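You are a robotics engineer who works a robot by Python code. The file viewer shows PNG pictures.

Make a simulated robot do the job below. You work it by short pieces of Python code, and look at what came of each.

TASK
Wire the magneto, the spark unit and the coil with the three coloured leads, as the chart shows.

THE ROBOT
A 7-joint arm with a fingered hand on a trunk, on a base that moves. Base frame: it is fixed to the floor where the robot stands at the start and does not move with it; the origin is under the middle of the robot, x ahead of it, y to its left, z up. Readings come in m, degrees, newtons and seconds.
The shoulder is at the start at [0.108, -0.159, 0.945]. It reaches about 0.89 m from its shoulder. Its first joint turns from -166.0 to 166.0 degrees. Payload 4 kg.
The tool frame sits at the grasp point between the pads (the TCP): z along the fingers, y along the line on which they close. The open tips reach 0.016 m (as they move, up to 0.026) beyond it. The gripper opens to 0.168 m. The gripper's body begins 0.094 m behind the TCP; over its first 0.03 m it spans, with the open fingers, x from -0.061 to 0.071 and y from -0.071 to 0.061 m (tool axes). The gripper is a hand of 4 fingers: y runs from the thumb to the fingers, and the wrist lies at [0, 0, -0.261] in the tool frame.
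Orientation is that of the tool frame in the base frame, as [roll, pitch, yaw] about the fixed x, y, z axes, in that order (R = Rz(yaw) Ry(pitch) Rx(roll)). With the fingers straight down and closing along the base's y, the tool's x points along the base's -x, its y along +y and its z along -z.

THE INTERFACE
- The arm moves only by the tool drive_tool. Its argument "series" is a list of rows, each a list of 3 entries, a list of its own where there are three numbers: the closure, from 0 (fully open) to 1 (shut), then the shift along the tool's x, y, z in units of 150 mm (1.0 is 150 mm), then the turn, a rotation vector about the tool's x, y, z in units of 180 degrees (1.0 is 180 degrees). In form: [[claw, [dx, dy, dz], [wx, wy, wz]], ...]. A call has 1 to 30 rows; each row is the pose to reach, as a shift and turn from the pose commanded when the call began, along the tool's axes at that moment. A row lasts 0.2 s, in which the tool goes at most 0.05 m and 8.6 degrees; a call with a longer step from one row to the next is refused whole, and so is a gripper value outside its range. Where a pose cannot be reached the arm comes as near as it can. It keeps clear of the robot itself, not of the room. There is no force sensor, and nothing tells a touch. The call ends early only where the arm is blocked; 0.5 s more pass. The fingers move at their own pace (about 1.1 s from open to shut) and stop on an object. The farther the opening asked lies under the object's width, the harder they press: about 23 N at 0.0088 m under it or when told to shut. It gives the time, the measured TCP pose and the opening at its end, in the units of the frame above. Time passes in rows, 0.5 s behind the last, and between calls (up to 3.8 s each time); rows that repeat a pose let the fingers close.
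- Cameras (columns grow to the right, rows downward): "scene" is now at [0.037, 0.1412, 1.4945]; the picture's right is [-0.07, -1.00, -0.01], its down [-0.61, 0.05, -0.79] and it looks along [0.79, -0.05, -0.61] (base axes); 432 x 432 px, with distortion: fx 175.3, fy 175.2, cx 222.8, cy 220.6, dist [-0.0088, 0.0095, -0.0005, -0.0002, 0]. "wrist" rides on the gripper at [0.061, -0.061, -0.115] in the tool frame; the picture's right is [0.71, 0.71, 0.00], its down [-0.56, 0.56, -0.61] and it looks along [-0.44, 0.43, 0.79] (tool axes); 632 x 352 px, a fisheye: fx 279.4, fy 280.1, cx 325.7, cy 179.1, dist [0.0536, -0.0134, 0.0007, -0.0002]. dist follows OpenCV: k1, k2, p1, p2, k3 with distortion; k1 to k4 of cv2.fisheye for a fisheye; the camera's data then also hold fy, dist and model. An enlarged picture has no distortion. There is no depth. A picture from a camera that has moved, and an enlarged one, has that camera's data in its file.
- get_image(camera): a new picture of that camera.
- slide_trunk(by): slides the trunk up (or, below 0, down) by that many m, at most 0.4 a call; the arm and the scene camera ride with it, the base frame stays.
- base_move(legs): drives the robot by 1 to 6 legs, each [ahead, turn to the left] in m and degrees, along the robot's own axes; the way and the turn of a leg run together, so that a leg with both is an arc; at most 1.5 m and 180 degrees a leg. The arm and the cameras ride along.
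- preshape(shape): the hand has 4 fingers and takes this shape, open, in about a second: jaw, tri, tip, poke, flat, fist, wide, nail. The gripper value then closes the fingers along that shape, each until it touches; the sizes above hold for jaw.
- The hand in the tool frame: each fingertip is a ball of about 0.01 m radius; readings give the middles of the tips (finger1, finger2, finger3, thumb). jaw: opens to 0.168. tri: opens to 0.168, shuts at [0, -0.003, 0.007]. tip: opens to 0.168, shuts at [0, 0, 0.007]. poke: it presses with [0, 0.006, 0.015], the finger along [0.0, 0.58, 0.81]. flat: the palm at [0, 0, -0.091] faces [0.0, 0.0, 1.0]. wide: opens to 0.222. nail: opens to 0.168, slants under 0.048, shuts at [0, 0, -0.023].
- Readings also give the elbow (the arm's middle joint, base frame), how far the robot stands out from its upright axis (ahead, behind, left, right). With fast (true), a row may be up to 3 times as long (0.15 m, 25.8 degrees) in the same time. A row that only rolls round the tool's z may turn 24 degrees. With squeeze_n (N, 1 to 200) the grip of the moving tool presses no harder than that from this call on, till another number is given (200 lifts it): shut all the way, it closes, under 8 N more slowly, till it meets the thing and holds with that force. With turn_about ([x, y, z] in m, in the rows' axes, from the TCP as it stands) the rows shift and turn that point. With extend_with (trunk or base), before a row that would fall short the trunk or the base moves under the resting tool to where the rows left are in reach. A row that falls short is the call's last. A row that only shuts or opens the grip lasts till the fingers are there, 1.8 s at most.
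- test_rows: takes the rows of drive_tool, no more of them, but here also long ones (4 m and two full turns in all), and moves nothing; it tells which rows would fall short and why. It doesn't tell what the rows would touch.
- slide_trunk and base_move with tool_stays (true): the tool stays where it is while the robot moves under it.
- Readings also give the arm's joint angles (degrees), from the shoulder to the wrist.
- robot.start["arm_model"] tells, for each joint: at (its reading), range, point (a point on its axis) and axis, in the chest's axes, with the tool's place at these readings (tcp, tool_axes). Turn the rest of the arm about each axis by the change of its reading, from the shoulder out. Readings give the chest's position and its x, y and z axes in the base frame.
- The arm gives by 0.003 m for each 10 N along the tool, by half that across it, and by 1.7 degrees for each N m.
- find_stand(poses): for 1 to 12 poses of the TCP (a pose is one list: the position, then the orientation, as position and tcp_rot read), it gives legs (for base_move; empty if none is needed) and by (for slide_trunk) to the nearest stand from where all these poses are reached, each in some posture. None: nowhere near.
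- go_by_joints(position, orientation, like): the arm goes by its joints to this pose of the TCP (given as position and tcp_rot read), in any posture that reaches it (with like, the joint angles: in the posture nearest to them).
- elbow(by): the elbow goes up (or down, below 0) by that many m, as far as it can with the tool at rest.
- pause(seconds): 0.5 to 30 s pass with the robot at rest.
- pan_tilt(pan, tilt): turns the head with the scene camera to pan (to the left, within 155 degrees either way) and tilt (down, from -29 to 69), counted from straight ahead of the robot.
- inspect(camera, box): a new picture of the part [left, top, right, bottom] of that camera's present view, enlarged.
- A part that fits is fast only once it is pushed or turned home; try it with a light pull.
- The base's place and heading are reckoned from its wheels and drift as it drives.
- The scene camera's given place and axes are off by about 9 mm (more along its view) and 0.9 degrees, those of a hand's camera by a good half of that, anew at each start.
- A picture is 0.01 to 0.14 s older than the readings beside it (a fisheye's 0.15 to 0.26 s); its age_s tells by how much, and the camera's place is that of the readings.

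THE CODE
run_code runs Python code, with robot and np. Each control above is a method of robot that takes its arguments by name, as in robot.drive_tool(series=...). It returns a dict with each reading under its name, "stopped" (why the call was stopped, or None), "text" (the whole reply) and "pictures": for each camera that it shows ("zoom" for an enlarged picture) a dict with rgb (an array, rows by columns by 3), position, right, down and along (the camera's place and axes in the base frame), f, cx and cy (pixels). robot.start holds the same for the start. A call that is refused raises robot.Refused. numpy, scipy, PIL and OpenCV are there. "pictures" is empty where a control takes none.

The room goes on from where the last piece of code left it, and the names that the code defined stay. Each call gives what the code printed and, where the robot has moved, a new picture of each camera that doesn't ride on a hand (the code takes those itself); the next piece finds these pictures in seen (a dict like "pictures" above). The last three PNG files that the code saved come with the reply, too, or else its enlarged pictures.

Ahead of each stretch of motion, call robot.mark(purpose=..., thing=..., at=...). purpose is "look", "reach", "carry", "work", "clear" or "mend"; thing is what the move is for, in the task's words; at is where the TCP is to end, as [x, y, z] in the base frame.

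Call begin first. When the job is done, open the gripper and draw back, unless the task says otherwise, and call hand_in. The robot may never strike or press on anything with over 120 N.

Request:
begin()

```text
The code runs in /workdir/runs/start0.
clock: 0.0
position: [0.3183, -0.2395, 1.0865]
tcp_rot: [179.9, 0.0, -180.0]
width: 0.1679
shape: jaw
fingertips: [[0.0929, 0.0001, 0.0068], [0.0, 0.0924, 0.0069], [-0.0929, -0.0003, 0.0072], [0.0, -0.0931, 0.0065]]
joint angles: [71.9, -52.1, -21.7, 105.7, -4.4, 95.8, -105.5]
elbow: [0.0504, -0.1361, 1.2847]
trunk travel left (down, up): [-0.509, 0.081]
robot x, y, heading: [-0.0009, 0.0017, -0.0]
stands out: [0.423, 0.255, 0.267, 0.344]
chest position: [0.0004, -0.0117, 1.0257]
chest axes: [[1.0, 0.0, -0.0003], [0.0, 0.9999, 0.0101], [0.0003, -0.0101, 0.9999]]
head pan, tilt: [-3.9, 37.4]
at 0 s; pictures: scene
```

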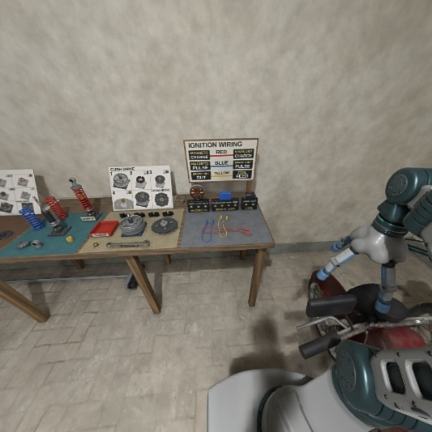

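```python
from PIL import Image
import json
print({k:v for k,v in robot.start.items() if k not in('pictures',)})
def save(p,name,scale=1):
    im=Image.fromarray(p['rgb'])
    if scale!=1: im=im.resize((int(im.width*scale),int(im.height*scale)),Image.LANCZOS)
    im.save(name)
r=robot.inspect(camera='scene',box=[180,130,265,215]); z1=r['pictures']['zoom']; save(z1,'a.png')
print(r['text']); print({k:v for k,v in z1.items() if k!='rgb'}, z1['rgb'].shape)
r=robot.inspect(camera='scene',box=[180,175,265,260]); z2=r['pictures']['zoom']; save(z2,'b.png')
r=robot.get_image(camera='scene'); save(r['pictures']['scene'],'c.png',2)
```

```text
{'stopped': None, 'text': 'clock: 0.0\nposition: [0.3183, -0.2395, 1.0865]\ntcp_rot: [179.9, 0.0, -180.0]\nwidth: 0.1679\nshape: jaw\nfingertips: [[0.0929, 0.0001, 0.0068], [0.0, 0.0924, 0.0069], [-0.0929, -0.0003, 0.0072], [0.0, -0.0931, 0.0065]]\njoint angles: [71.9, -52.1, -21.7, 105.7, -4.4, 95.8, -105.5]\nelbow: [0.0504, -0.1361, 1.2847]\ntrunk travel left (down, up): [-0.509, 0.081]\nrobot x, y, heading: [-0.0009, 0.0017, -0.0]\nstands out: [0.423, 0.255, 0.267, 0.344]\nchest position: [0.0004, -0.0117, 1.0257]\nchest axes: [[1.0, 0.0, -0.0003], [0.0, 0.9999, 0.0101], [0.0003, -0.0101, 0.9999]]\nhead pan, tilt: [-3.9, 37.4]', 'clock': 0.0, 'position': [0.3183, -0.2395, 1.0865], 'tcp_rot': [179.9, 0.0, -180.0], 'width': 0.1679, 'shape': 'jaw', 'fingertips': [[0.0929, 0.0001, 0.0068], [0.0, 0.0924, 0.0069], [-0.0929, -0.0003, 0.0072], [0.0, -0.0931, 0.0065]], 'joint angles': [71.9, -52.1, -21.7, 105.7, -4.4, 95.8, -105.5], 'elbow': [0.0504, -0.1361, 1.2847], 'trunk travel left (down, up)': [-0.509, 0.081], 'robot x, y, heading': [-0.0009, 0.0017, -0.0], 'stands out': [0.423, 0.255, 0.267, 0.344], 'chest position': [0.0004, -0.0117, 1.0257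], 'chest axes': [[1.0, 0.0, -0.0003], [0.0, 0.9999, 0.0101], [0.0003, -0.0101, 0.9999]], 'head pan, tilt': [-3.9, 37.4], 'arm_model': {'at': [71.89, -52.07, -21.68, 105.65, -4.36, 95.82, -105.47], 'range': [[-164.0, 164.0], [-135.0, 135.0], [-84.0, 118.0], [2.0, 147.0], [-84.0, 84.0], [-115.0, 115.0], [-172.0, 172.0]], 'point': [[0.0598, 0.0087, -0.1612], [0.1113, -0.1483, -0.0796], [0.1113, -0.1475, 0.0003], [0.0515, -0.1233, 0.257], [0.2458, -0.1928, 0.3157], [0.3176, -0.2125, 0.3238], [0.3177, -0.2138, 0.2538]], 'axis': [[0.0003, -0.0101, -0.9999], [0.0003, -0.0101, -0.9999], [0.3391, 0.9407, -0.0094], [0.3391, 0.9407, -0.0094], [0.0991, -0.0456, -0.994], [0.2669, 0.9636, -0.0176], [0.0014, -0.0187, -0.9998]], 'slides': [False, False, False, False, False, False, False], 'tcp': [0.318, -0.2174, 0.063], 'tool_axes': [[-1.0, 0.0002, -0.0014], [0.0002, 0.9998, -0.0187], [0.0014, -0.0187, -0.9998]]}}
5.07 times; it has an f, cx and cy of its own
{'position': array([0.037 , 0.1412, 1.4945]), 'right': array([-0.0673, -0.9977, -0.01  ]), 'down': array([-0.6064,  0.0489, -0.7936]), 'along': array([ 0.7923, -0.0473, -0.6083]), 'f': 888.9, 'cx': 217.3, 'cy': 460.2, 'age_s': 0.055} (432, 432, 3)
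at 0 s; pictures: a.png, b.png, c.png
```

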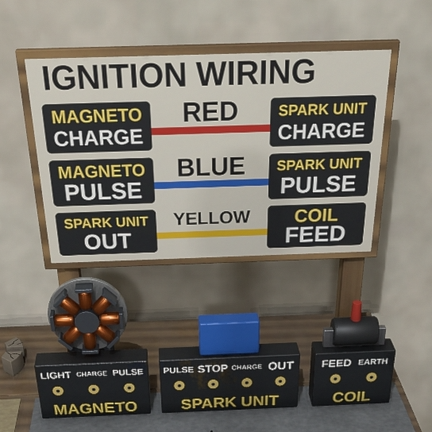

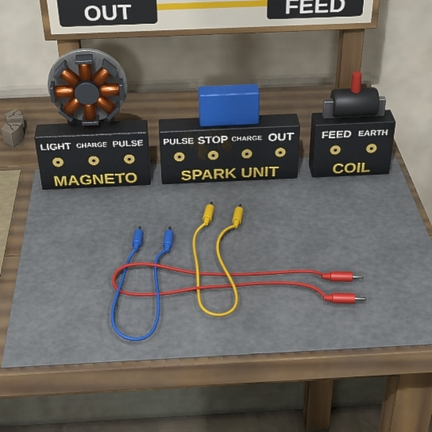

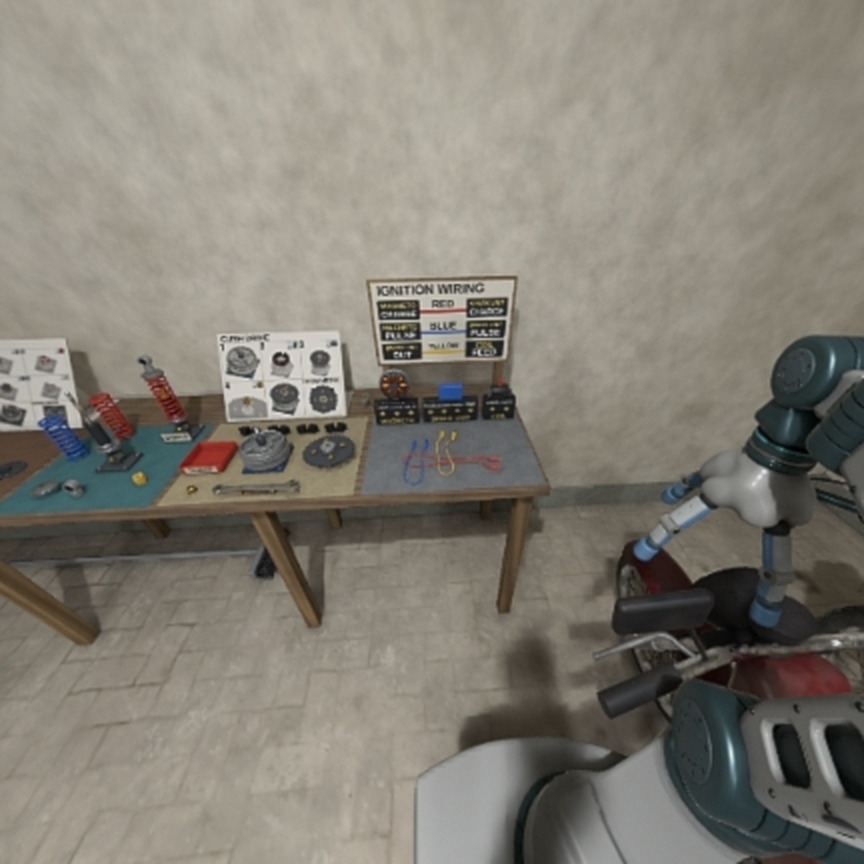

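```python
r=robot.inspect(camera='scene',box=[190,185,262,257]); z3=r['pictures']['zoom']; save(z3,'a.png',2)
r=robot.inspect(camera='scene',box=[232,232,432,432]); z4=r['pictures']['zoom']; save(z4,'b.png',2)
r=robot.get_image(camera='wrist'); w0=r['pictures']['wrist']; save(w0,'c.png',1.5)
print({k:v for k,v in w0.items() if k!='rgb'})
s0=robot.get_image(camera='scene')['pictures']['scene']
print({k:v for k,v in s0.items() if k!='rgb'})
```

```text
{'position': array([ 0.2565, -0.3016,  1.1996]), 'right': array([-0.7068,  0.7075,  0.0018]), 'down': array([0.5583, 0.5561, 0.6156]), 'along': array([ 0.4345,  0.4362, -0.788 ]), 'f': 279.4, 'cx': 325.7, 'cy': 179.1, 'fy': 280.1, 'dist': array([ 0.0536, -0.0134,  0.0007, -0.0002]), 'model': 'fisheye', 'age_s': 0.167}
{'position': array([0.037 , 0.1412, 1.4945]), 'right': array([-0.0673, -0.9977, -0.01  ]), 'down': array([-0.6064,  0.0489, -0.7936]), 'along': array([ 0.7923, -0.0473, -0.6083]), 'f': 175.3, 'cx': 222.8, 'cy': 220.6, 'fy': 175.2, 'dist': array([-0.0088,  0.0095, -0.0005, -0.0002,  0.    ]), 'model': 'radial', 'age_s': 0.055}
at 0 s; pictures: a.png, b.png, c.png
```

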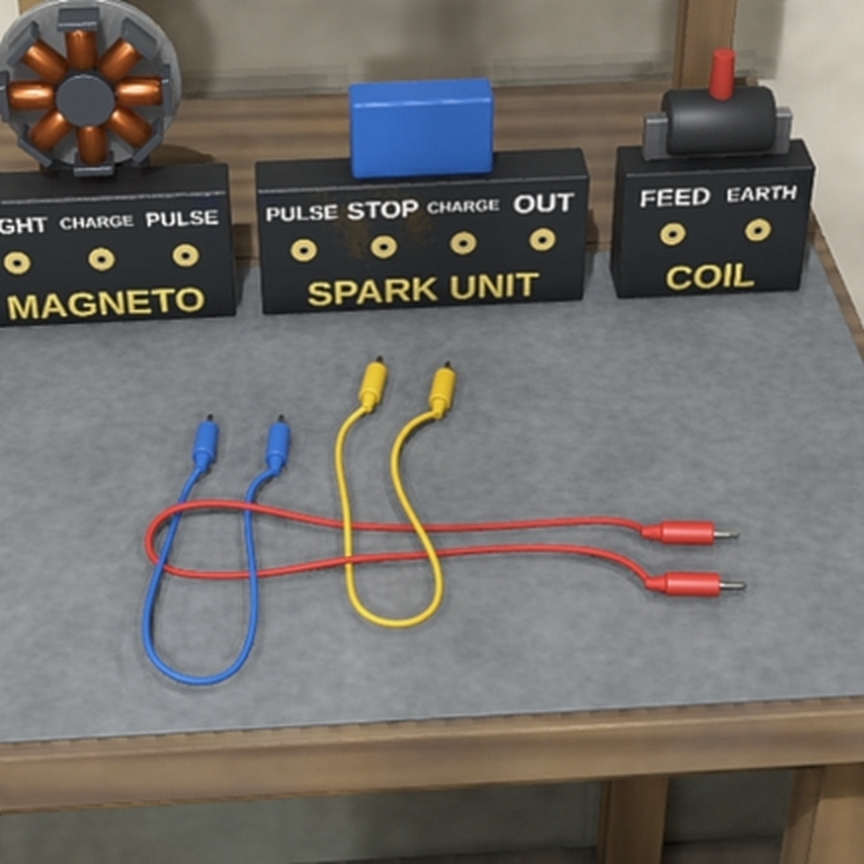

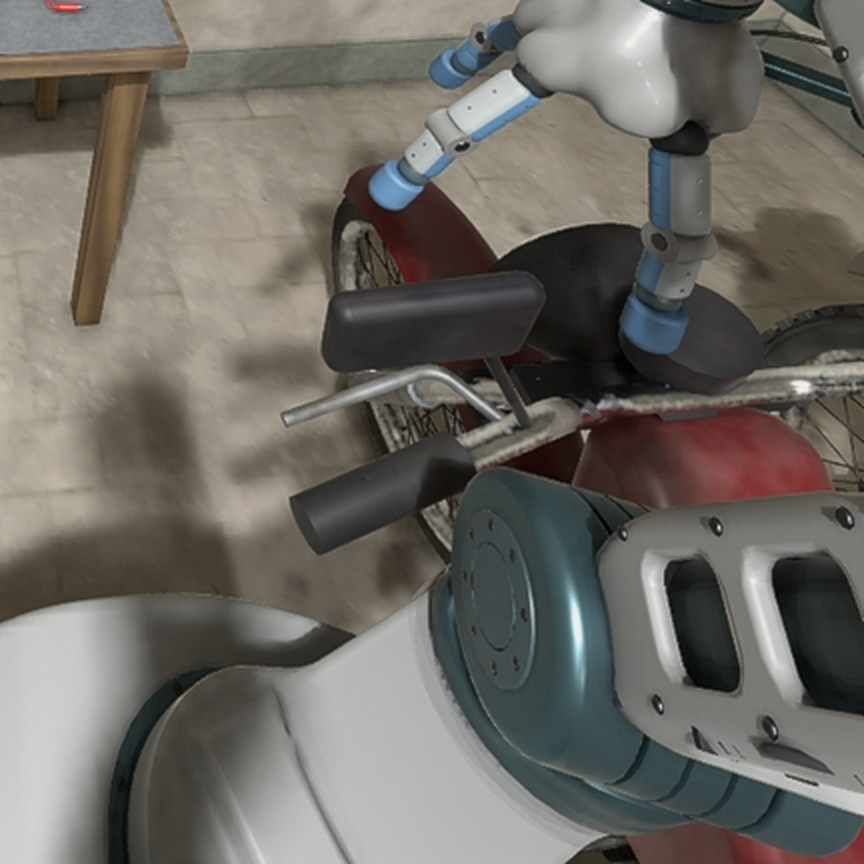

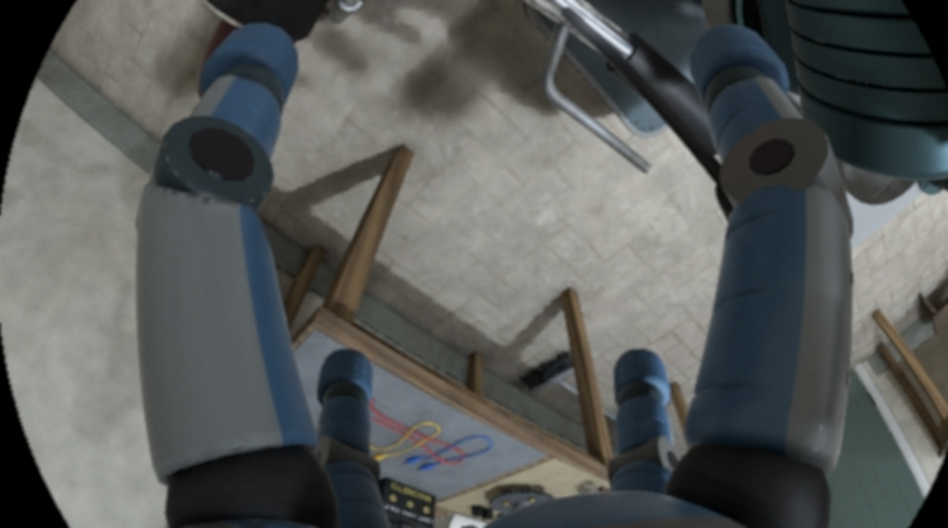

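```python
import cv2
from scipy.spatial.transform import Rotation as Rot
np.set_printoptions(precision=4,suppress=True)
def ray(p,u,v):
    m=p.get('model')
    if m=='fisheye':
        K=np.array([[p['f'],0,p['cx']],[0,p['fy'],p['cy']],[0,0,1.]])
        x=(u-p['cx'])/p['f']; y=(v-p['cy'])/p['fy']; td=np.hypot(x,y); k=p['dist']; th=td
        for _ in range(20):
            f=th*(1+k[0]*th**2+k[1]*th**4+k[2]*th**6+k[3]*th**8)-td
            df=1+3*k[0]*th**2+5*k[1]*th**4+7*k[2]*th**6+9*k[3]*th**8
            th-=f/df
        s=np.sin(th)/max(td,1e-12); d=np.array([x*s,y*s,np.cos(th)])
    elif m=='radial':
        K=np.array([[p['f'],0,p['cx']],[0,p['fy'],p['cy']],[0,0,1.]])
        x,y=cv2.undistortPoints(np.array([[[u,v]]],float),K,np.array(p['dist']))[0,0]; d=np.array([x,y,1.])
    else:
        d=np.array([(u-p['cx'])/p['f'],(v-p['cy'])/p.get('fy',p['f']),1.])
    D=d[0]*np.array(p['right'])+d[1]*np.array(p['down'])+d[2]*np.array(p['along'])
    return np.array(p['position'],float),D/np.linalg.norm(D)
def proj(p,X):
    d=np.array(X,float)-np.array(p['position']); c=np.array([d@p['right'],d@p['down'],d@p['along']])
    m=p.get('model')
    if m=='fisheye':
        r=np.hypot(c[0],c[1]); th=np.arctan2(r,c[2]); k=p['dist']
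        td=th*(1+k[0]*th**2+k[1]*th**4+k[2]*th**6+k[3]*th**8)
        return np.array([p['cx']+p['f']*td*c[0]/r,p['cy']+p['fy']*td*c[1]/r])
    x,y=c[0]/c[2],c[1]/c[2]
    if m=='radial':
        k1,k2,p1,p2,k3=p['dist']; r2=x*x+y*y; g=1+k1*r2+k2*r2*r2+k3*r2**3
        x,y=x*g+2*p1*x*y+p2*(r2+2*x*x), y*g+p1*(r2+2*y*y)+2*p2*x*y
    return np.array([p['cx']+p['f']*x,p['cy']+p.get('fy',p['f'])*y])
def onz(p,u,v,z):
    o,d=ray(p,u,v); return o+d*(z-o[2])/d[2]
def tri(*rays):
    A=np.zeros((3,3));b=np.zeros(3)
    for o,d in rays:
        M=np.eye(3)-np.outer(d,d);A+=M;b+=M@o
    X=np.linalg.solve(A,b)
    return X,[float(np.linalg.norm(np.cross(X-o,d))) for o,d in rays]
print('leg foot FR',onz(z4,87/2,324/2,0), onz(w0,402/1.5,147/1.5,0))
print('leg foot FL',onz(s0,313/2,626/2,0), onz(w0,570/1.5,291/1.5,0))
print('corner',tri(ray(z4,187/2,48/2),ray(w0,320/1.5,312/1.5)))
print('lever tip',tri(ray(z4,283/2,419/2),ray(w0,648/1.5,168/1.5)))
for z in (0.7,0.75,0.8): print(z,onz(z4,187/2,48/2,z), onz(z3,0,742/2,z), onz(z3,262/2,313/2,z), onz(z3,583/2,298/2,z))
print('wheel',onz(z4,335/2,230/2,0.3),onz(z4,335/2,230/2,0.5))
```

```text
leg foot FR [ 0.759  -0.1416 -0.    ] [ 0.772  -0.1565  0.    ]
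leg foot FL [0.7623 0.6617 0.    ] [0.7742 0.6606 0.    ]
corner (array([ 0.7136, -0.1895,  0.7913]), [0.005476721538951956, 0.005476721538951906])
lever tip (array([ 0.2572, -0.1046,  0.878 ]), [0.001919237694974212, 0.0019192376949742308])
0.7 [ 0.81   -0.2353  0.7   ] [0.8184 0.3021 0.7   ] [1.2035 0.1588 0.7   ] [ 1.2037 -0.0577  0.7   ]
0.75 [ 0.7614 -0.2116  0.75  ] [0.7693 0.292  0.75  ] [1.1301 0.1577 0.75  ] [ 1.1302 -0.0452  0.75  ]
0.8 [ 0.7127 -0.1879  0.8   ] [0.7201 0.2819 0.8   ] [1.0567 0.1566 0.8   ] [ 1.0568 -0.0327  0.8   ]
wheel [ 0.7444 -0.5455  0.3   ] [ 0.6259 -0.4306  0.5   ]
at 0 s; pictures: none, as the robot has not moved
```

```python
r=robot.inspect(camera='wrist',box=[330,0,560,200]); wz=r['pictures']['zoom']; save(wz,'a.png',1.5); print(r['text'],wz['rgb'].shape,{k:v for k,v in wz.items() if k!='rgb'})
r=robot.inspect(camera='wrist',box=[100,0,330,200]); wz2=r['pictures']['zoom']; save(wz2,'b.png',1.5)
r=robot.inspect(camera='scene',box=[285,255,400,370]); z5=r['pictures']['zoom']; save(z5,'c.png',2)
```

```text
1.80 times; it has an f, cx and cy of its own (632, 632, 3) {'position': array([ 0.2565, -0.3016,  1.1996]), 'right': array([-0.7068,  0.7075,  0.0018]), 'down': array([0.5583, 0.5561, 0.6156]), 'along': array([ 0.4345,  0.4362, -0.788 ]), 'f': 502.3, 'cx': -7.8, 'cy': 536.0, 'age_s': 0.167}
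at 0 s; pictures: a.png, b.png, c.png
```

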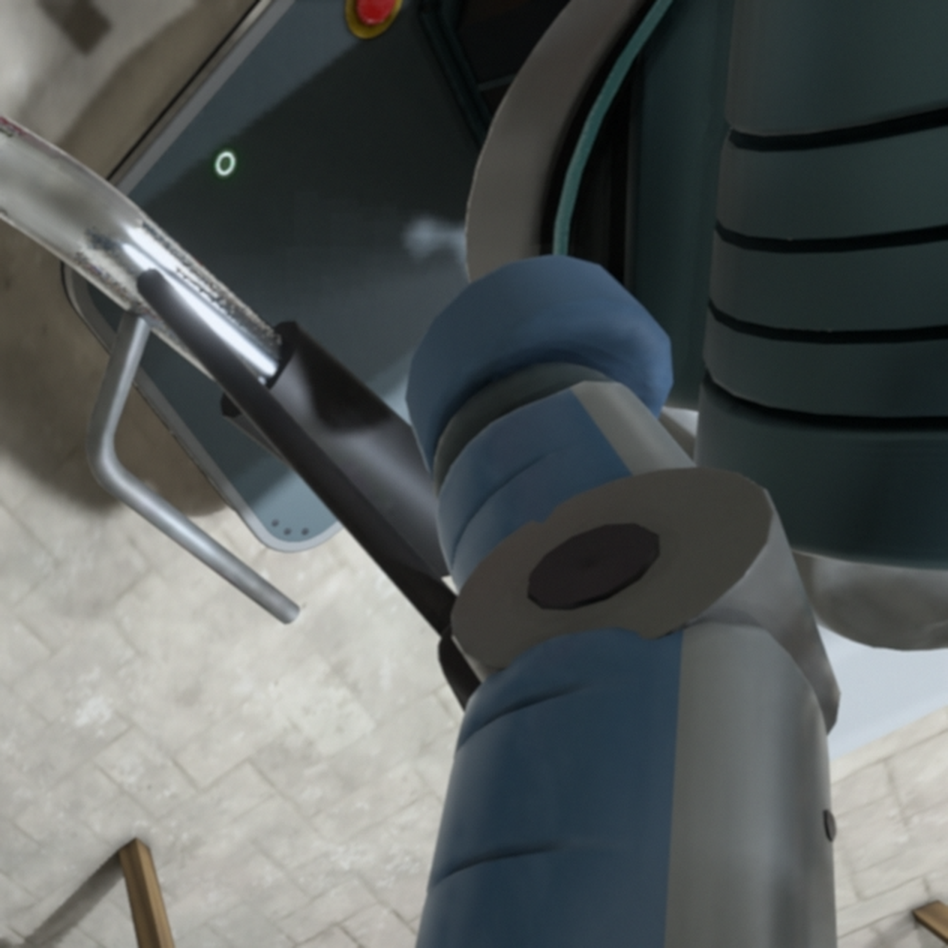

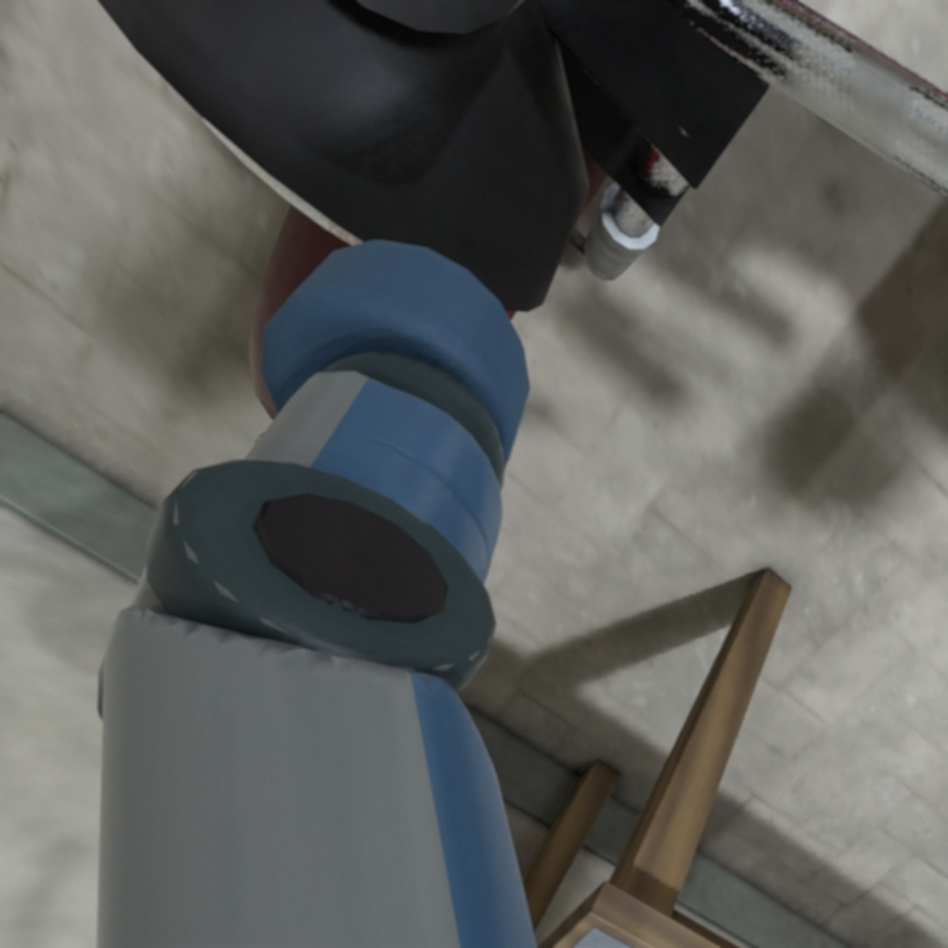

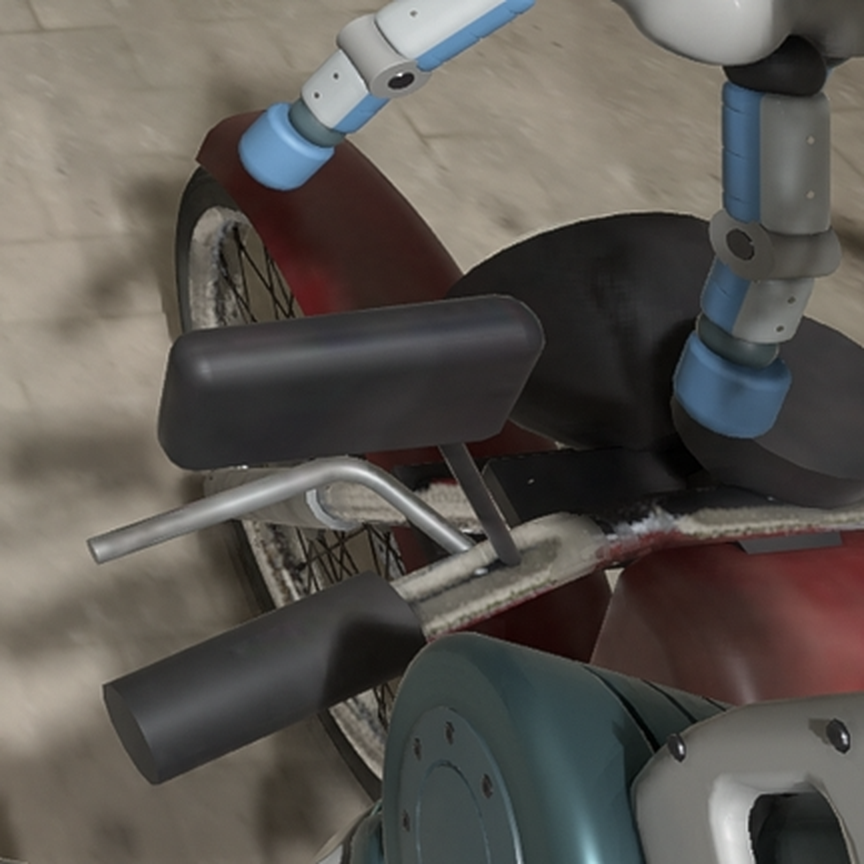

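```python
print('lever tip',tri(ray(z5,95/2,550/2),ray(wz,292/1.5,612/1.5)))
print('lever bend',tri(ray(z5,345/2,468/2),ray(wz,102/1.5,465/1.5)))
print('mirror stem base',tri(ray(z5,510/2,560/2),ray(wz,150/1.5,282/1.5)))
print('grip inner',tri(ray(z5,400/2,605/2),ray(wz,270/1.5,350/1.5)))
for z in (0.86,0.88,0.9): print('grip end',onz(z5,130/2,732/2,z))
for z in (0.98,1.0,1.03,1.06): print('mirror',onz(z5,165/2,400/2,z),onz(z5,540/2,340/2,z))
print('clamp',tri(ray(z5,487/2,463/2),ray(wz2,695/1.5,187/1.5)))
for z in (0.15,0.2,0.25,0.3): print('base corner',onz(wz,290/1.5,550/1.5,z),onz(wz,65/1.5,275/1.5,z))
r=robot.inspect(camera='wrist',box=[200,0,450,120]); save(r['pictures']['zoom'],'a.png',1.5); wz3=r['pictures']['zoom']
r=robot.inspect(camera='scene',box=[330,280,432,432]); save(r['pictures']['zoom'],'b.png',2); z6=r['pictures']['zoom']
```

```text
lever tip (array([ 0.2571, -0.1057,  0.879 ]), [0.0020619958251564623, 0.0020619958251564545])
lever bend (array([ 0.2757, -0.2192,  0.896 ]), [0.0028625399236678183, 0.0028625399236678196])
mirror stem base (array([ 0.2299, -0.2547,  0.9128]), [0.002305683106385037, 0.0023056831063849427])
grip inner (array([ 0.2161, -0.2079,  0.9057]), [0.001936594010364818, 0.0019365940103648772])
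grip end [ 0.1963 -0.101   0.86  ]
grip end [ 0.1913 -0.0934  0.88  ]
grip end [ 0.1863 -0.0857  0.9   ]
mirror [ 0.2689 -0.114   0.98  ] [ 0.2813 -0.2738  0.98  ]
mirror [ 0.2599 -0.104   1.    ] [ 0.2718 -0.2577  1.    ]
mirror [ 0.2464 -0.0892  1.03  ] [ 0.2576 -0.2335  1.03  ]
mirror [ 0.2329 -0.0743  1.06  ] [ 0.2433 -0.2093  1.06  ]
clamp (array([ 0.3263, -0.379 ,  0.758 ]), [0.0020990734377333035, 0.0020990734377332467])
base corner [0.2177 0.2597 0.15  ] [ 0.2312 -0.2003  0.15  ]
base corner [0.2196 0.233  0.2   ] [ 0.2324 -0.2051  0.2   ]
base corner [0.2214 0.2063 0.25  ] [ 0.2336 -0.2099  0.25  ]
base corner [0.2233 0.1795 0.3   ] [ 0.2348 -0.2148  0.3   ]
at 0 s; pictures: a.png, b.png
```

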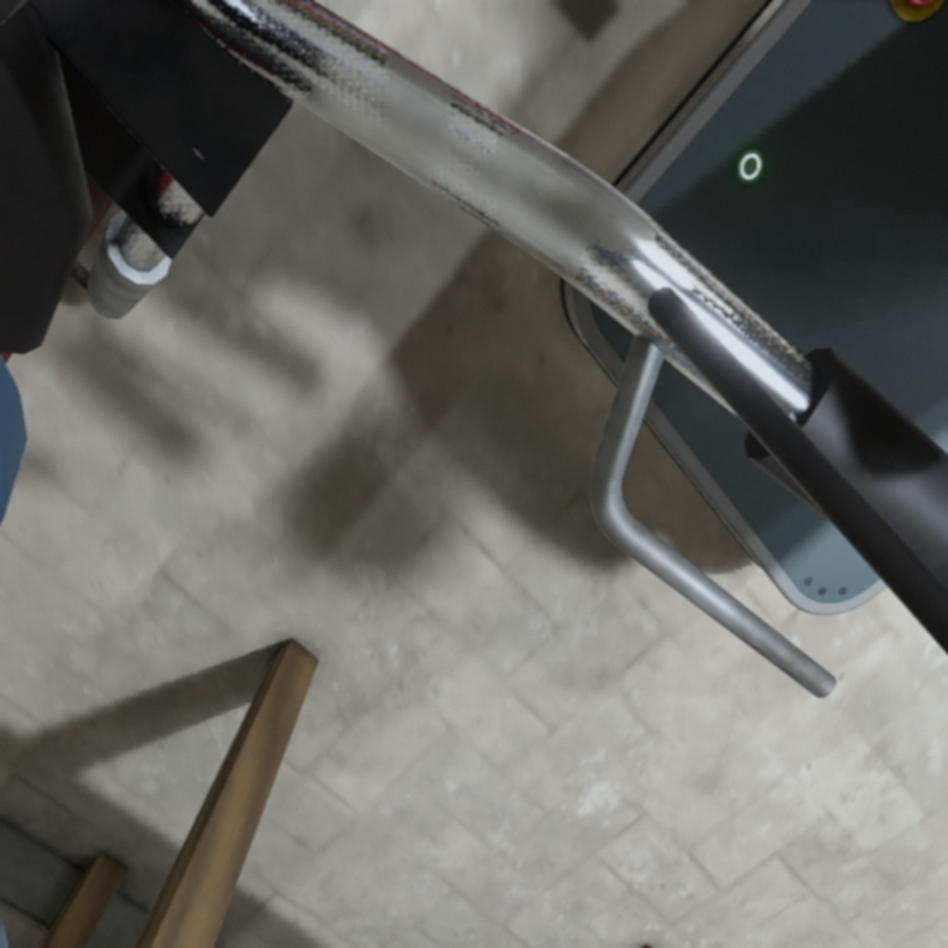

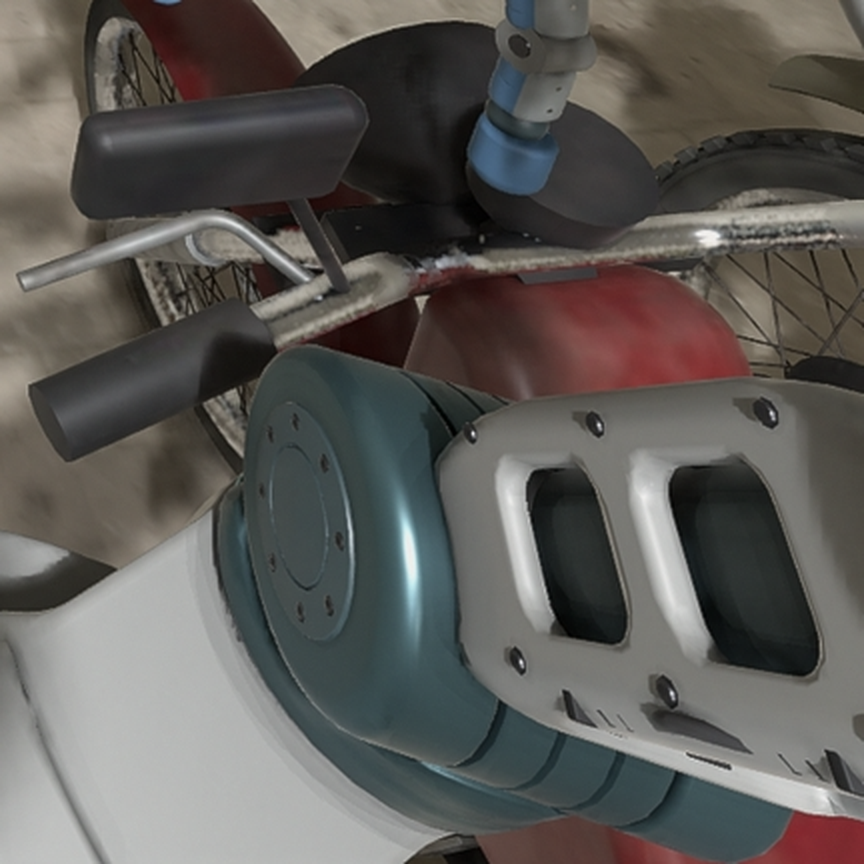

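```python
robot.mark(purpose='look',thing='floor behind the robot',at=[0.318,-0.24,1.087])
r=robot.pan_tilt(pan=150,tilt=58); print(r['text'])
s1=robot.get_image(camera='scene')['pictures']['scene']; save(s1,'a.png',2)
print({k:v for k,v in s1.items() if k!='rgb'})
```

```text
clock: 2.8
position: [0.318, -0.2404, 1.0851]
tcp_rot: [179.7, 0.1, 180.0]
width: 0.1679
shape: jaw
fingertips: [[0.0929, 0.0001, 0.0068], [0.0, 0.0924, 0.0069], [-0.0929, -0.0003, 0.0072], [0.0, -0.0931, 0.0065]]
joint angles: [72.2, -52.8, -21.6, 105.8, -2.7, 95.6, -106.8]
elbow: [0.0505, -0.136, 1.2795]
trunk travel left (down, up): [-0.509, 0.081]
robot x, y, heading: [-0.0009, 0.0017, -0.0]
stands out: [0.423, 0.255, 0.267, 0.345]
chest position: [0.0004, -0.0117, 1.0257]
chest axes: [[1.0, 0.0, -0.0003], [0.0, 0.9999, 0.0101], [0.0003, -0.0101, 0.9999]]
head pan, tilt: [149.9, 58.0]
{'position': array([-0.1251,  0.1859,  1.4637]), 'right': array([0.5009, 0.8655, 0.0086]), 'down': array([ 0.7336, -0.4193, -0.5348]), 'along': array([-0.4592,  0.2742, -0.8449]), 'f': 175.3, 'cx': 222.8, 'cy': 220.6, 'fy': 175.2, 'dist': array([-0.0088,  0.0095, -0.0005, -0.0002,  0.    ]), 'model': 'radial', 'age_s': 0.053}
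at 3 s; pictures: scene, a.png
```

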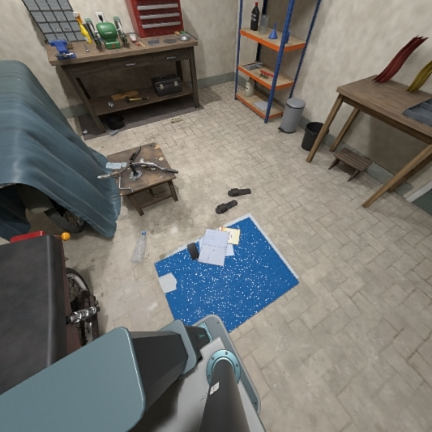

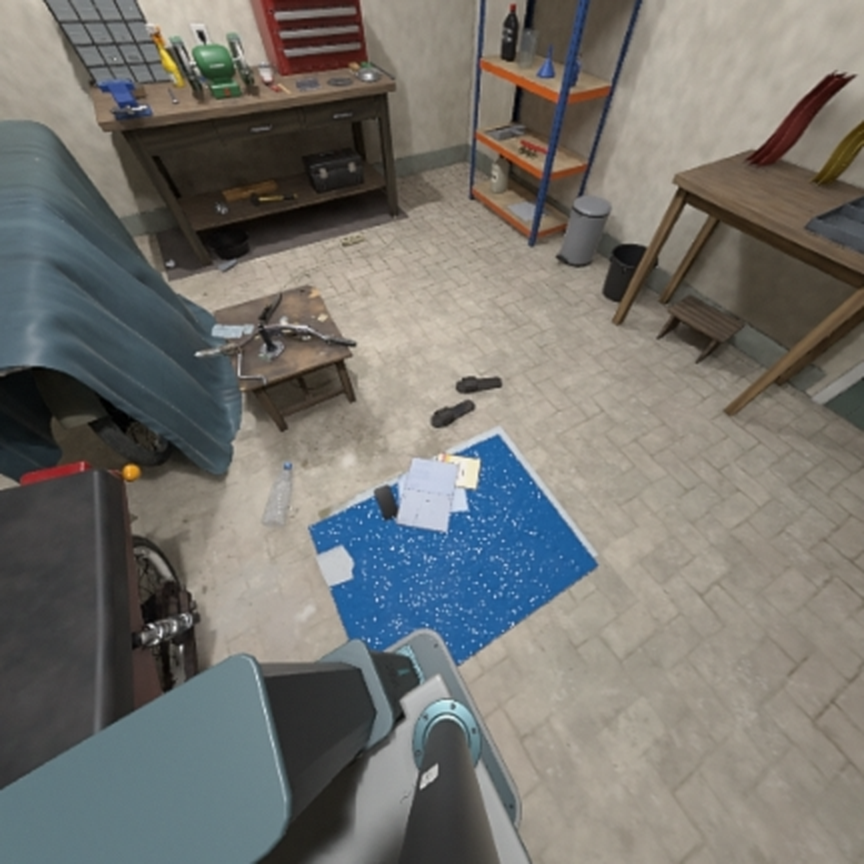

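```python
for n,(u,v) in dict(matA=(309,527),matB=(500,428),matC=(598,563),matD=(458,665),matE=(350,640),bottle=(272,522),bottletop=(288,465),paper1=(398,521),paper2=(447,531),paper3=(468,510),paper4=(478,488),black=(390,515),sandal=(440,420),patch=(338,585),wheel=(195,640)).items():
    print(n,onz(s1,u/2,v/2,0))
for z in (0.15,0.2,0.25): print('base rear-left',onz(s1,428/2,630/2,z),'front-left',onz(s1,521/2,820/2,z))
for z in (0.3,0.5,0.7,0.8): print(z,'shock',onz(s1,195/2,620/2,z),'seat',onz(s1,110/2,700/2,z),onz(s1,105/2,472/2,z))
print('dark',onz(wz3,585/1.5,15/1.5,0),onz(wz3,585/1.5,15/1.5,0.25))
r=robot.inspect(camera='scene',box=[140,190,310,360]); save(r['pictures']['zoom'],'a.png',2); z7=r['pictures']['zoom']
r=robot.inspect(camera='scene',box=[0,220,170,390]); save(r['pictures']['zoom'],'b.png',2); z8=r['pictures']['zoom']
```

```text
matA [-0.8344 -0.0627  0.    ]
matB [-0.8523  0.9402  0.    ]
matC [-0.104   0.9055 -0.    ]
matD [-0.0899  0.2307  0.    ]
matE [-0.3522 -0.0694  0.    ]
bottle [-0.9347 -0.1933  0.    ]
bottletop [-1.1745 -0.052   0.    ]
paper1 [-0.6695  0.2782  0.    ]
paper2 [-0.526   0.4394  0.    ]
paper3 [-0.5614  0.5669  0.    ]
paper4 [-0.6285  0.6626  0.    ]
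black [-0.7113  0.2599  0.    ]
sandal [-1.0465  0.7005 -0.    ]
patch [-0.5521 -0.0395  0.    ]
wheel [-0.6327 -0.5532  0.    ]
base rear-left [-0.2271  0.1908  0.15  ] front-left [0.2821 0.1929 0.15  ]
base rear-left [-0.2232  0.1906  0.2   ] front-left [0.2666 0.1926 0.2   ]
base rear-left [-0.2194  0.1904  0.25  ] front-left [0.2511 0.1924 0.25  ]
0.3 shock [-0.583  -0.3931  0.3   ] seat [-0.4956 -0.6141  0.3   ] [-1.2632 -0.5934  0.3   ]
0.5 shock [-0.5043 -0.2936  0.5   ] seat [-0.4319 -0.4766  0.5   ] [-1.0676 -0.4595  0.5   ]
0.7 shock [-0.4256 -0.1941  0.7   ] seat [-0.3682 -0.3391  0.7   ] [-0.872  -0.3255  0.7   ]
0.8 shock [-0.3863 -0.1443  0.8   ] seat [-0.3364 -0.2703  0.8   ] [-0.7742 -0.2586  0.8   ]
dark [ 0.066  -0.3399  0.    ] [ 0.1057 -0.332   0.25  ]
at 3 s; pictures: a.png, b.png
```

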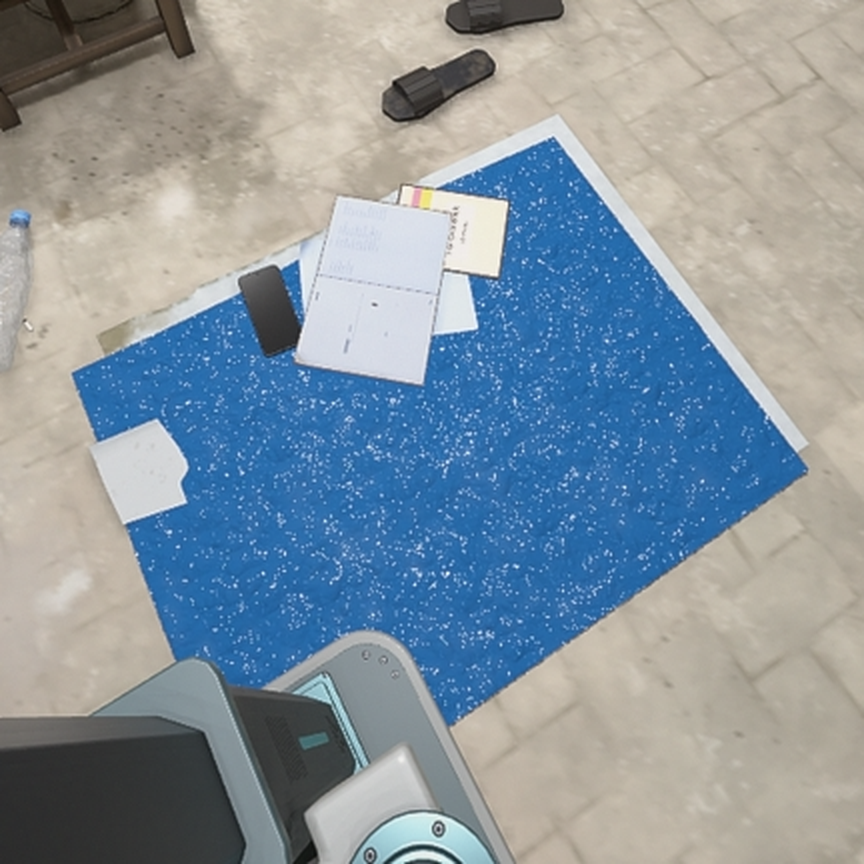

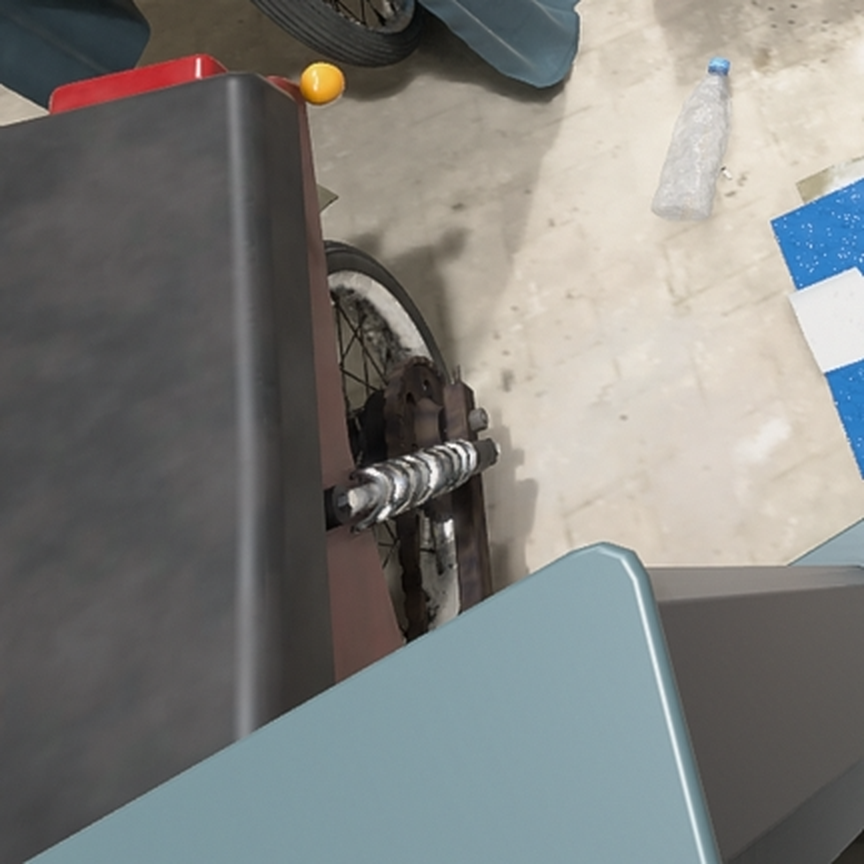

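```python
print('stem top',tri(ray(z5,452/2,445/2),ray(wz,455/1.5,628/1.5)))
print('stem top',tri(ray(z5,452/2,445/2),ray(wz,400/1.5,560/1.5)))
for z in (1.0,1.03,1.06):
    for (u,v) in ((165,400),(540,340),(190,340),(500,300),(190,465),(490,437)):
        X=onz(z5,u/2,v/2,z); print(z,X,proj(wz,X)*1.5, proj(w0,X)*1.5)
import matplotlib
```

```text
stem top (array([ 0.2278, -0.1736,  1.0363]), [0.005767173527861126, 0.005767173527861174])
stem top (array([ 0.2306, -0.1855,  1.0201]), [0.00200233918656628, 0.002002339186566246])
1.0 [ 0.2599 -0.104   1.    ] [409.6888 769.8527] [704.9505 251.07  ]
1.0 [ 0.2718 -0.2577  1.    ] [ 69.9877 434.025 ] [531.1149  75.3847]
1.0 [ 0.2816 -0.1239  1.    ] [318.3985 773.1916] [663.0504 252.3229]
1.0 [ 0.2885 -0.253   1.    ] [ 33.0198 498.765 ] [512.3439 105.8377]
1.0 [ 0.2368 -0.1026  1.    ] [482.0217 729.7156] [735.1637 231.452 ]
1.0 [ 0.2385 -0.2154  1.    ] [283.8333 461.5404] [638.75    94.1645]
1.03 [ 0.2464 -0.0892  1.03  ] [521.7874 831.4666] [751.4545 282.2196]
1.03 [ 0.2576 -0.2335  1.03  ] [204.9109 500.7512] [601.642  109.9279]
1.03 [ 0.2667 -0.1078  1.03  ] [426.7923 834.7322] [712.4213 284.3796]
1.03 [ 0.2733 -0.229   1.03  ] [159.3484 565.1693] [579.919 140.754]
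1.03 [ 0.2247 -0.0878  1.03  ] [601.5514 792.3519] [781.1993 263.0775]
1.03 [ 0.2262 -0.1938  1.03  ] [426.1917 528.1297] [705.7505 131.4716]
1.06 [ 0.2329 -0.0743  1.06  ] [659.8417 907.3469] [800.1265 316.7202]
1.06 [ 0.2433 -0.2093  1.06  ] [375.8159 585.2721] [686.0168 156.9134]
1.06 [ 0.2519 -0.0917  1.06  ] [560.2505 910.5031] [765.0776 320.2713]
1.06 [ 0.258  -0.2051  1.06  ] [318.4955 648.8245] [661.3668 187.2312]
1.06 [ 0.2126 -0.073   1.06  ] [749.243  869.7456] [828.7591 298.1178]
1.06 [ 0.214  -0.1721  1.06  ] [606.0853 612.2765] [779.2256 178.2157]
Traceback (most recent call last):
  File "code8", line 7, in <module>
    import matplotlib
ModuleNotFoundError: No module named 'matplotlib'
at 3 s; pictures: none, as the robot has not moved
```

```python
from scipy.spatial.transform import Slerp
from scipy.interpolate import PchipInterpolator
def RE(e): return Rot.from_euler('xyz',e,degrees=True)
class S: pass
st=S(); st.p=np.array([0.318,-0.240,1.086]); st.R=RE([180,0,180]); st.c=0.0; st.last=None
def brief(r):
    print('t',r['clock'],'pos',r['position'],'rot',r['tcp_rot'],'w',r['width'],'stopped',r['stopped'])
    print('  q',r['joint angles'],'elbow',r['elbow'],'base',r['robot x, y, heading'],'trunk',r['trunk travel left (down, up)'])
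    print('  tips',r['fingertips'])
    print('  err mm',(np.array(r['position'])-st.p)*1000,'deg',np.degrees((RE(r['tcp_rot'])*st.R.inv()).as_rotvec()))
def torows(poses):
    rows=[]
    for p,R,c in poses:
        d=st.R.inv().apply(np.array(p)-st.p)/0.15; w=(st.R.inv()*R).as_rotvec()/np.pi
        rows.append([float(np.clip(c,0,1)),[float(x) for x in d],[float(x) for x in w]])
    return rows
def plan(way,v=0.035,w=7.0,nmin=3,ease=True):
    # way: list of (p,R,c); smooth path from the commanded pose through them
    P=[st.p]+[np.array(a[0],float) for a in way]; Rs=[st.R]+[a[1] for a in way]; C=[st.c]+[a[2] for a in way]
    s=[0]
    for i in range(1,len(P)):
        s.append(s[-1]+max(np.linalg.norm(P[i]-P[i-1])/v,np.degrees((Rs[i-1].inv()*Rs[i]).magnitude())/w,0.3))
    s=np.array(s); f=PchipInterpolator(s,np.array(P)); sl=Slerp(s,Rot.concatenate(Rs))
    n=max(nmin,int(np.ceil(s[-1]))+(2 if ease else 0))
    while True:
        wt=np.ones(n)
        if ease and n>=4: wt[0]=wt[-1]=0.35; wt[1]=wt[-2]=0.75
        t=np.minimum(np.cumsum(wt)/wt.sum()*s[-1],s[-1])
        out=[(f(x),sl(x),float(np.interp(x,s,C))) for x in t]
        pp=[st.p]+[o[0] for o in out]; rr=[st.R]+[o[1] for o in out]
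        if all(np.linalg.norm(pp[i+1]-pp[i])<0.049 and np.degrees((rr[i].inv()*rr[i+1]).magnitude())<8.4 for i in range(n)): return out
        n+=1
def run(poses,quiet=False,**kw):
    r=None
    for i in range(0,len(poses),30):
        ch=poses[i:i+30]
        r=robot.drive_tool(series=torows(ch),**kw)
        st.p,st.R,st.c=np.array(ch[-1][0]),ch[-1][1],ch[-1][2]; st.last=r
        if r['stopped']: print('STOPPED',r['text']); break
    if not quiet: brief(r)
    return r
def yawR(a): return Rot.from_euler('z',a,degrees=True)*RE([180,0,180])
robot.mark(purpose='clear',thing='motorcycle mirror',at=[0.318,-0.24,1.19])
ps=plan([([0.318,-0.24,1.135],yawR(0),0),([0.318,-0.24,1.19],yawR(45),0)])
print(robot.test_rows(series=torows(ps))['text'])
r=run(ps); print(r['text'])
r=robot.pan_tilt(pan=0,tilt=50)
w1=robot.get_image(camera='wrist')['pictures']['wrist']; save(w1,'a.png',2)
```

```text
would fall short: row 9, 10 (row 9: joint 6 at its end (1 is at the shoulder); short by 0.004 m and 5.0 degrees; the last pose is in reach with the trunk moved by 0.05 m; with extend_with the robot looks for a place from which the rows are in reach)
fingertips at the last pose, as now bent (base frame): [[0.252, -0.304, 1.181], [0.252, -0.172, 1.181], [0.384, -0.172, 1.181], [0.384, -0.304, 1.181]]
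t 5.5 pos [0.3194, -0.2382, 1.1832] rot [-179.8, 0.2, -145.7] w 0.1679 stopped None
  q [78.7, -63.3, -10.0, 74.4, -1.5, 115.3, -138.3] elbow [0.0851, -0.1596, 1.2893] base [-0.0009, 0.0017, -0.0] trunk [-0.509, 0.081]
  tips [[0.0929, 0.0001, 0.0068], [0.0, 0.0924, 0.0069], [-0.0929, -0.0003, 0.0072], [0.0, -0.0931, 0.0065]]
  err mm [ 1.4  1.8 -6.8] deg [ -0.0264  -0.282  -10.7003]
clock: 5.5
position: [0.3194, -0.2382, 1.1832]
tcp_rot: [-179.8, 0.2, -145.7]
width: 0.1679
shape: jaw
fingertips: [[0.0929, 0.0001, 0.0068], [0.0, 0.0924, 0.0069], [-0.0929, -0.0003, 0.0072], [0.0, -0.0931, 0.0065]]
joint angles: [78.7, -63.3, -10.0, 74.4, -1.5, 115.3, -138.3]
elbow: [0.0851, -0.1596, 1.2893]
out of reach, approached as far as the arm can: row 8 (row 8: joint 6 at its end (1 is at the shoulder); short by 0.003 m and 3.0 degrees)
joints allow a turn about the tool's z of: [320.0, -30.0]
trunk travel left (down, up): [-0.509, 0.081]
robot x, y, heading: [-0.0009, 0.0017, -0.0]
stands out: [0.41, 0.255, 0.267, 0.351]
chest position: [0.0003, -0.0116, 1.0258]
chest axes: [[1.0, 0.0, -0.0002], [0.0, 0.9999, 0.01], [0.0002, -0.01, 0.9999]]
head pan, tilt: [149.9, 58.0]
at 8 s; pictures: scene, a.png
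```

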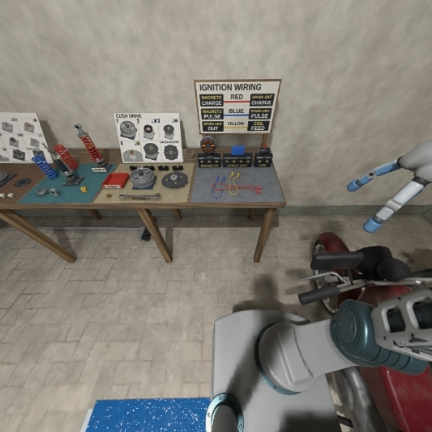

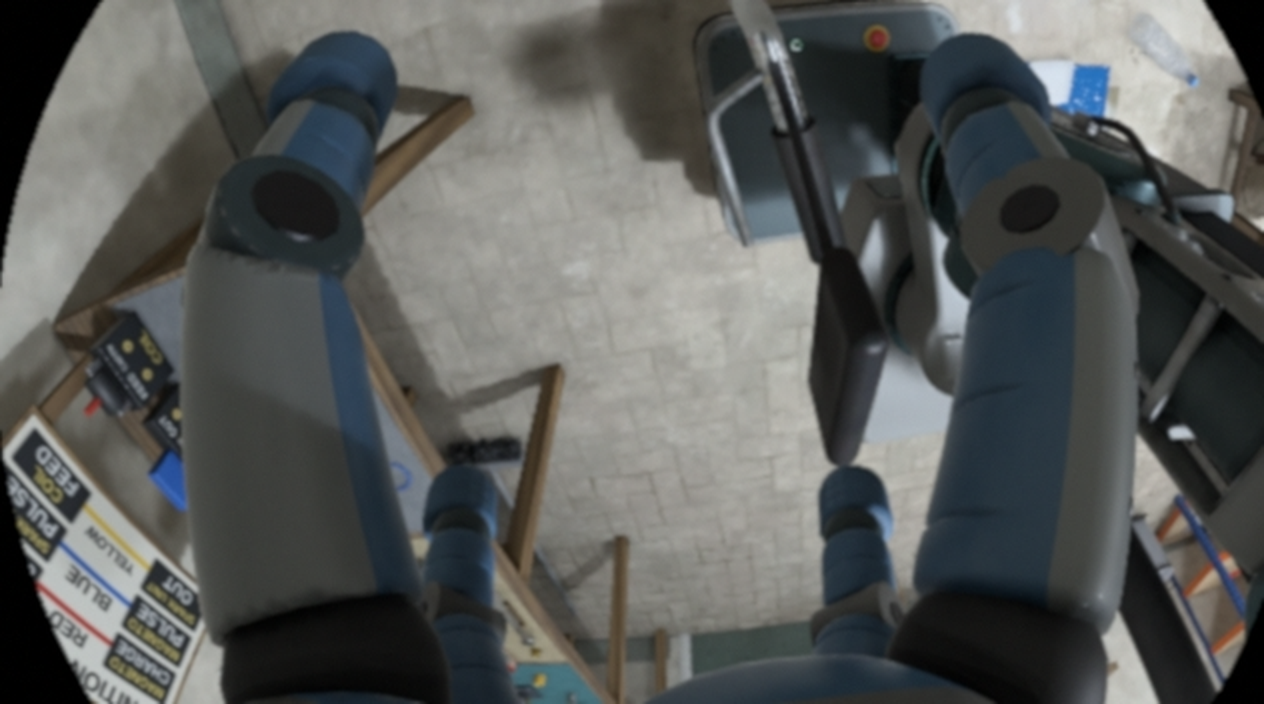

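```python
def sync(r):
    st.p=np.array(r['position']); st.R=RE(r['tcp_rot'])
sync(r)
s2=seen['scene']; print({k:v for k,v in s2.items() if k!='rgb'})
r=robot.inspect(camera='scene',box=[272,272,432,432]); save(r['pictures']['zoom'],'a.png',2); z9=r['pictures']['zoom']
print('mirror',tri(ray(z5,175/2,400/2),ray(w1,838/2,460/2)), tri(ray(z5,540/2,340/2),ray(w1,878/2,340/2)))
for z in (0.15,0.2,0.25): print('base corners',onz(w1,700/2,30/2,z),onz(w1,950/2,8/2,z),onz(w1,730/2,243/2,z))
for (u,v) in ((345,372),(347,400),(358,425),(345,425)):
    print([onz(s2,u,v,z) for z in (0.15,0.25,0.35)])
```

```text
{'position': array([0.0255, 0.148 , 1.4744]), 'right': array([ 0.0017, -0.9999, -0.0101]), 'down': array([-0.7672,  0.0052, -0.6413]), 'along': array([ 0.6414,  0.0088, -0.7672]), 'f': 175.3, 'cx': 222.8, 'cy': 220.6, 'fy': 175.2, 'dist': array([-0.0088,  0.0095, -0.0005, -0.0002,  0.    ]), 'model': 'radial', 'age_s': 0.031}
mirror (array([ 0.2319, -0.0655,  1.0794]), [0.008065041393444626, 0.00806504139344464]) (array([ 0.226 , -0.1708,  1.1053]), [0.004619134991656775, 0.004619134991656759])
base corners [ 0.2327 -0.2132  0.15  ] [-0.2862 -0.2147  0.15  ] [0.2357 0.2592 0.15  ]
base corners [ 0.2357 -0.218   0.2   ] [-0.2606 -0.2194  0.2   ] [0.2386 0.2338 0.2   ]
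base corners [ 0.2388 -0.2228  0.25  ] [-0.2349 -0.2242  0.25  ] [0.2415 0.2084 0.25  ]
[array([ 0.0063, -0.5327,  0.15  ]), array([ 0.0077, -0.4813,  0.25  ]), array([ 0.0092, -0.4299,  0.35  ])]
[array([-0.1024, -0.492 ,  0.15  ]), array([-0.0927, -0.4437,  0.25  ]), array([-0.0831, -0.3954,  0.35  ])]
[array([-0.1838, -0.5043,  0.15  ]), array([-0.168, -0.455,  0.25 ]), array([-0.1522, -0.4058,  0.35  ])]
[array([-0.1857, -0.4414,  0.15  ]), array([-0.1697, -0.3969,  0.25  ]), array([-0.1538, -0.3524,  0.35  ])]
at 8 s; pictures: a.png
```

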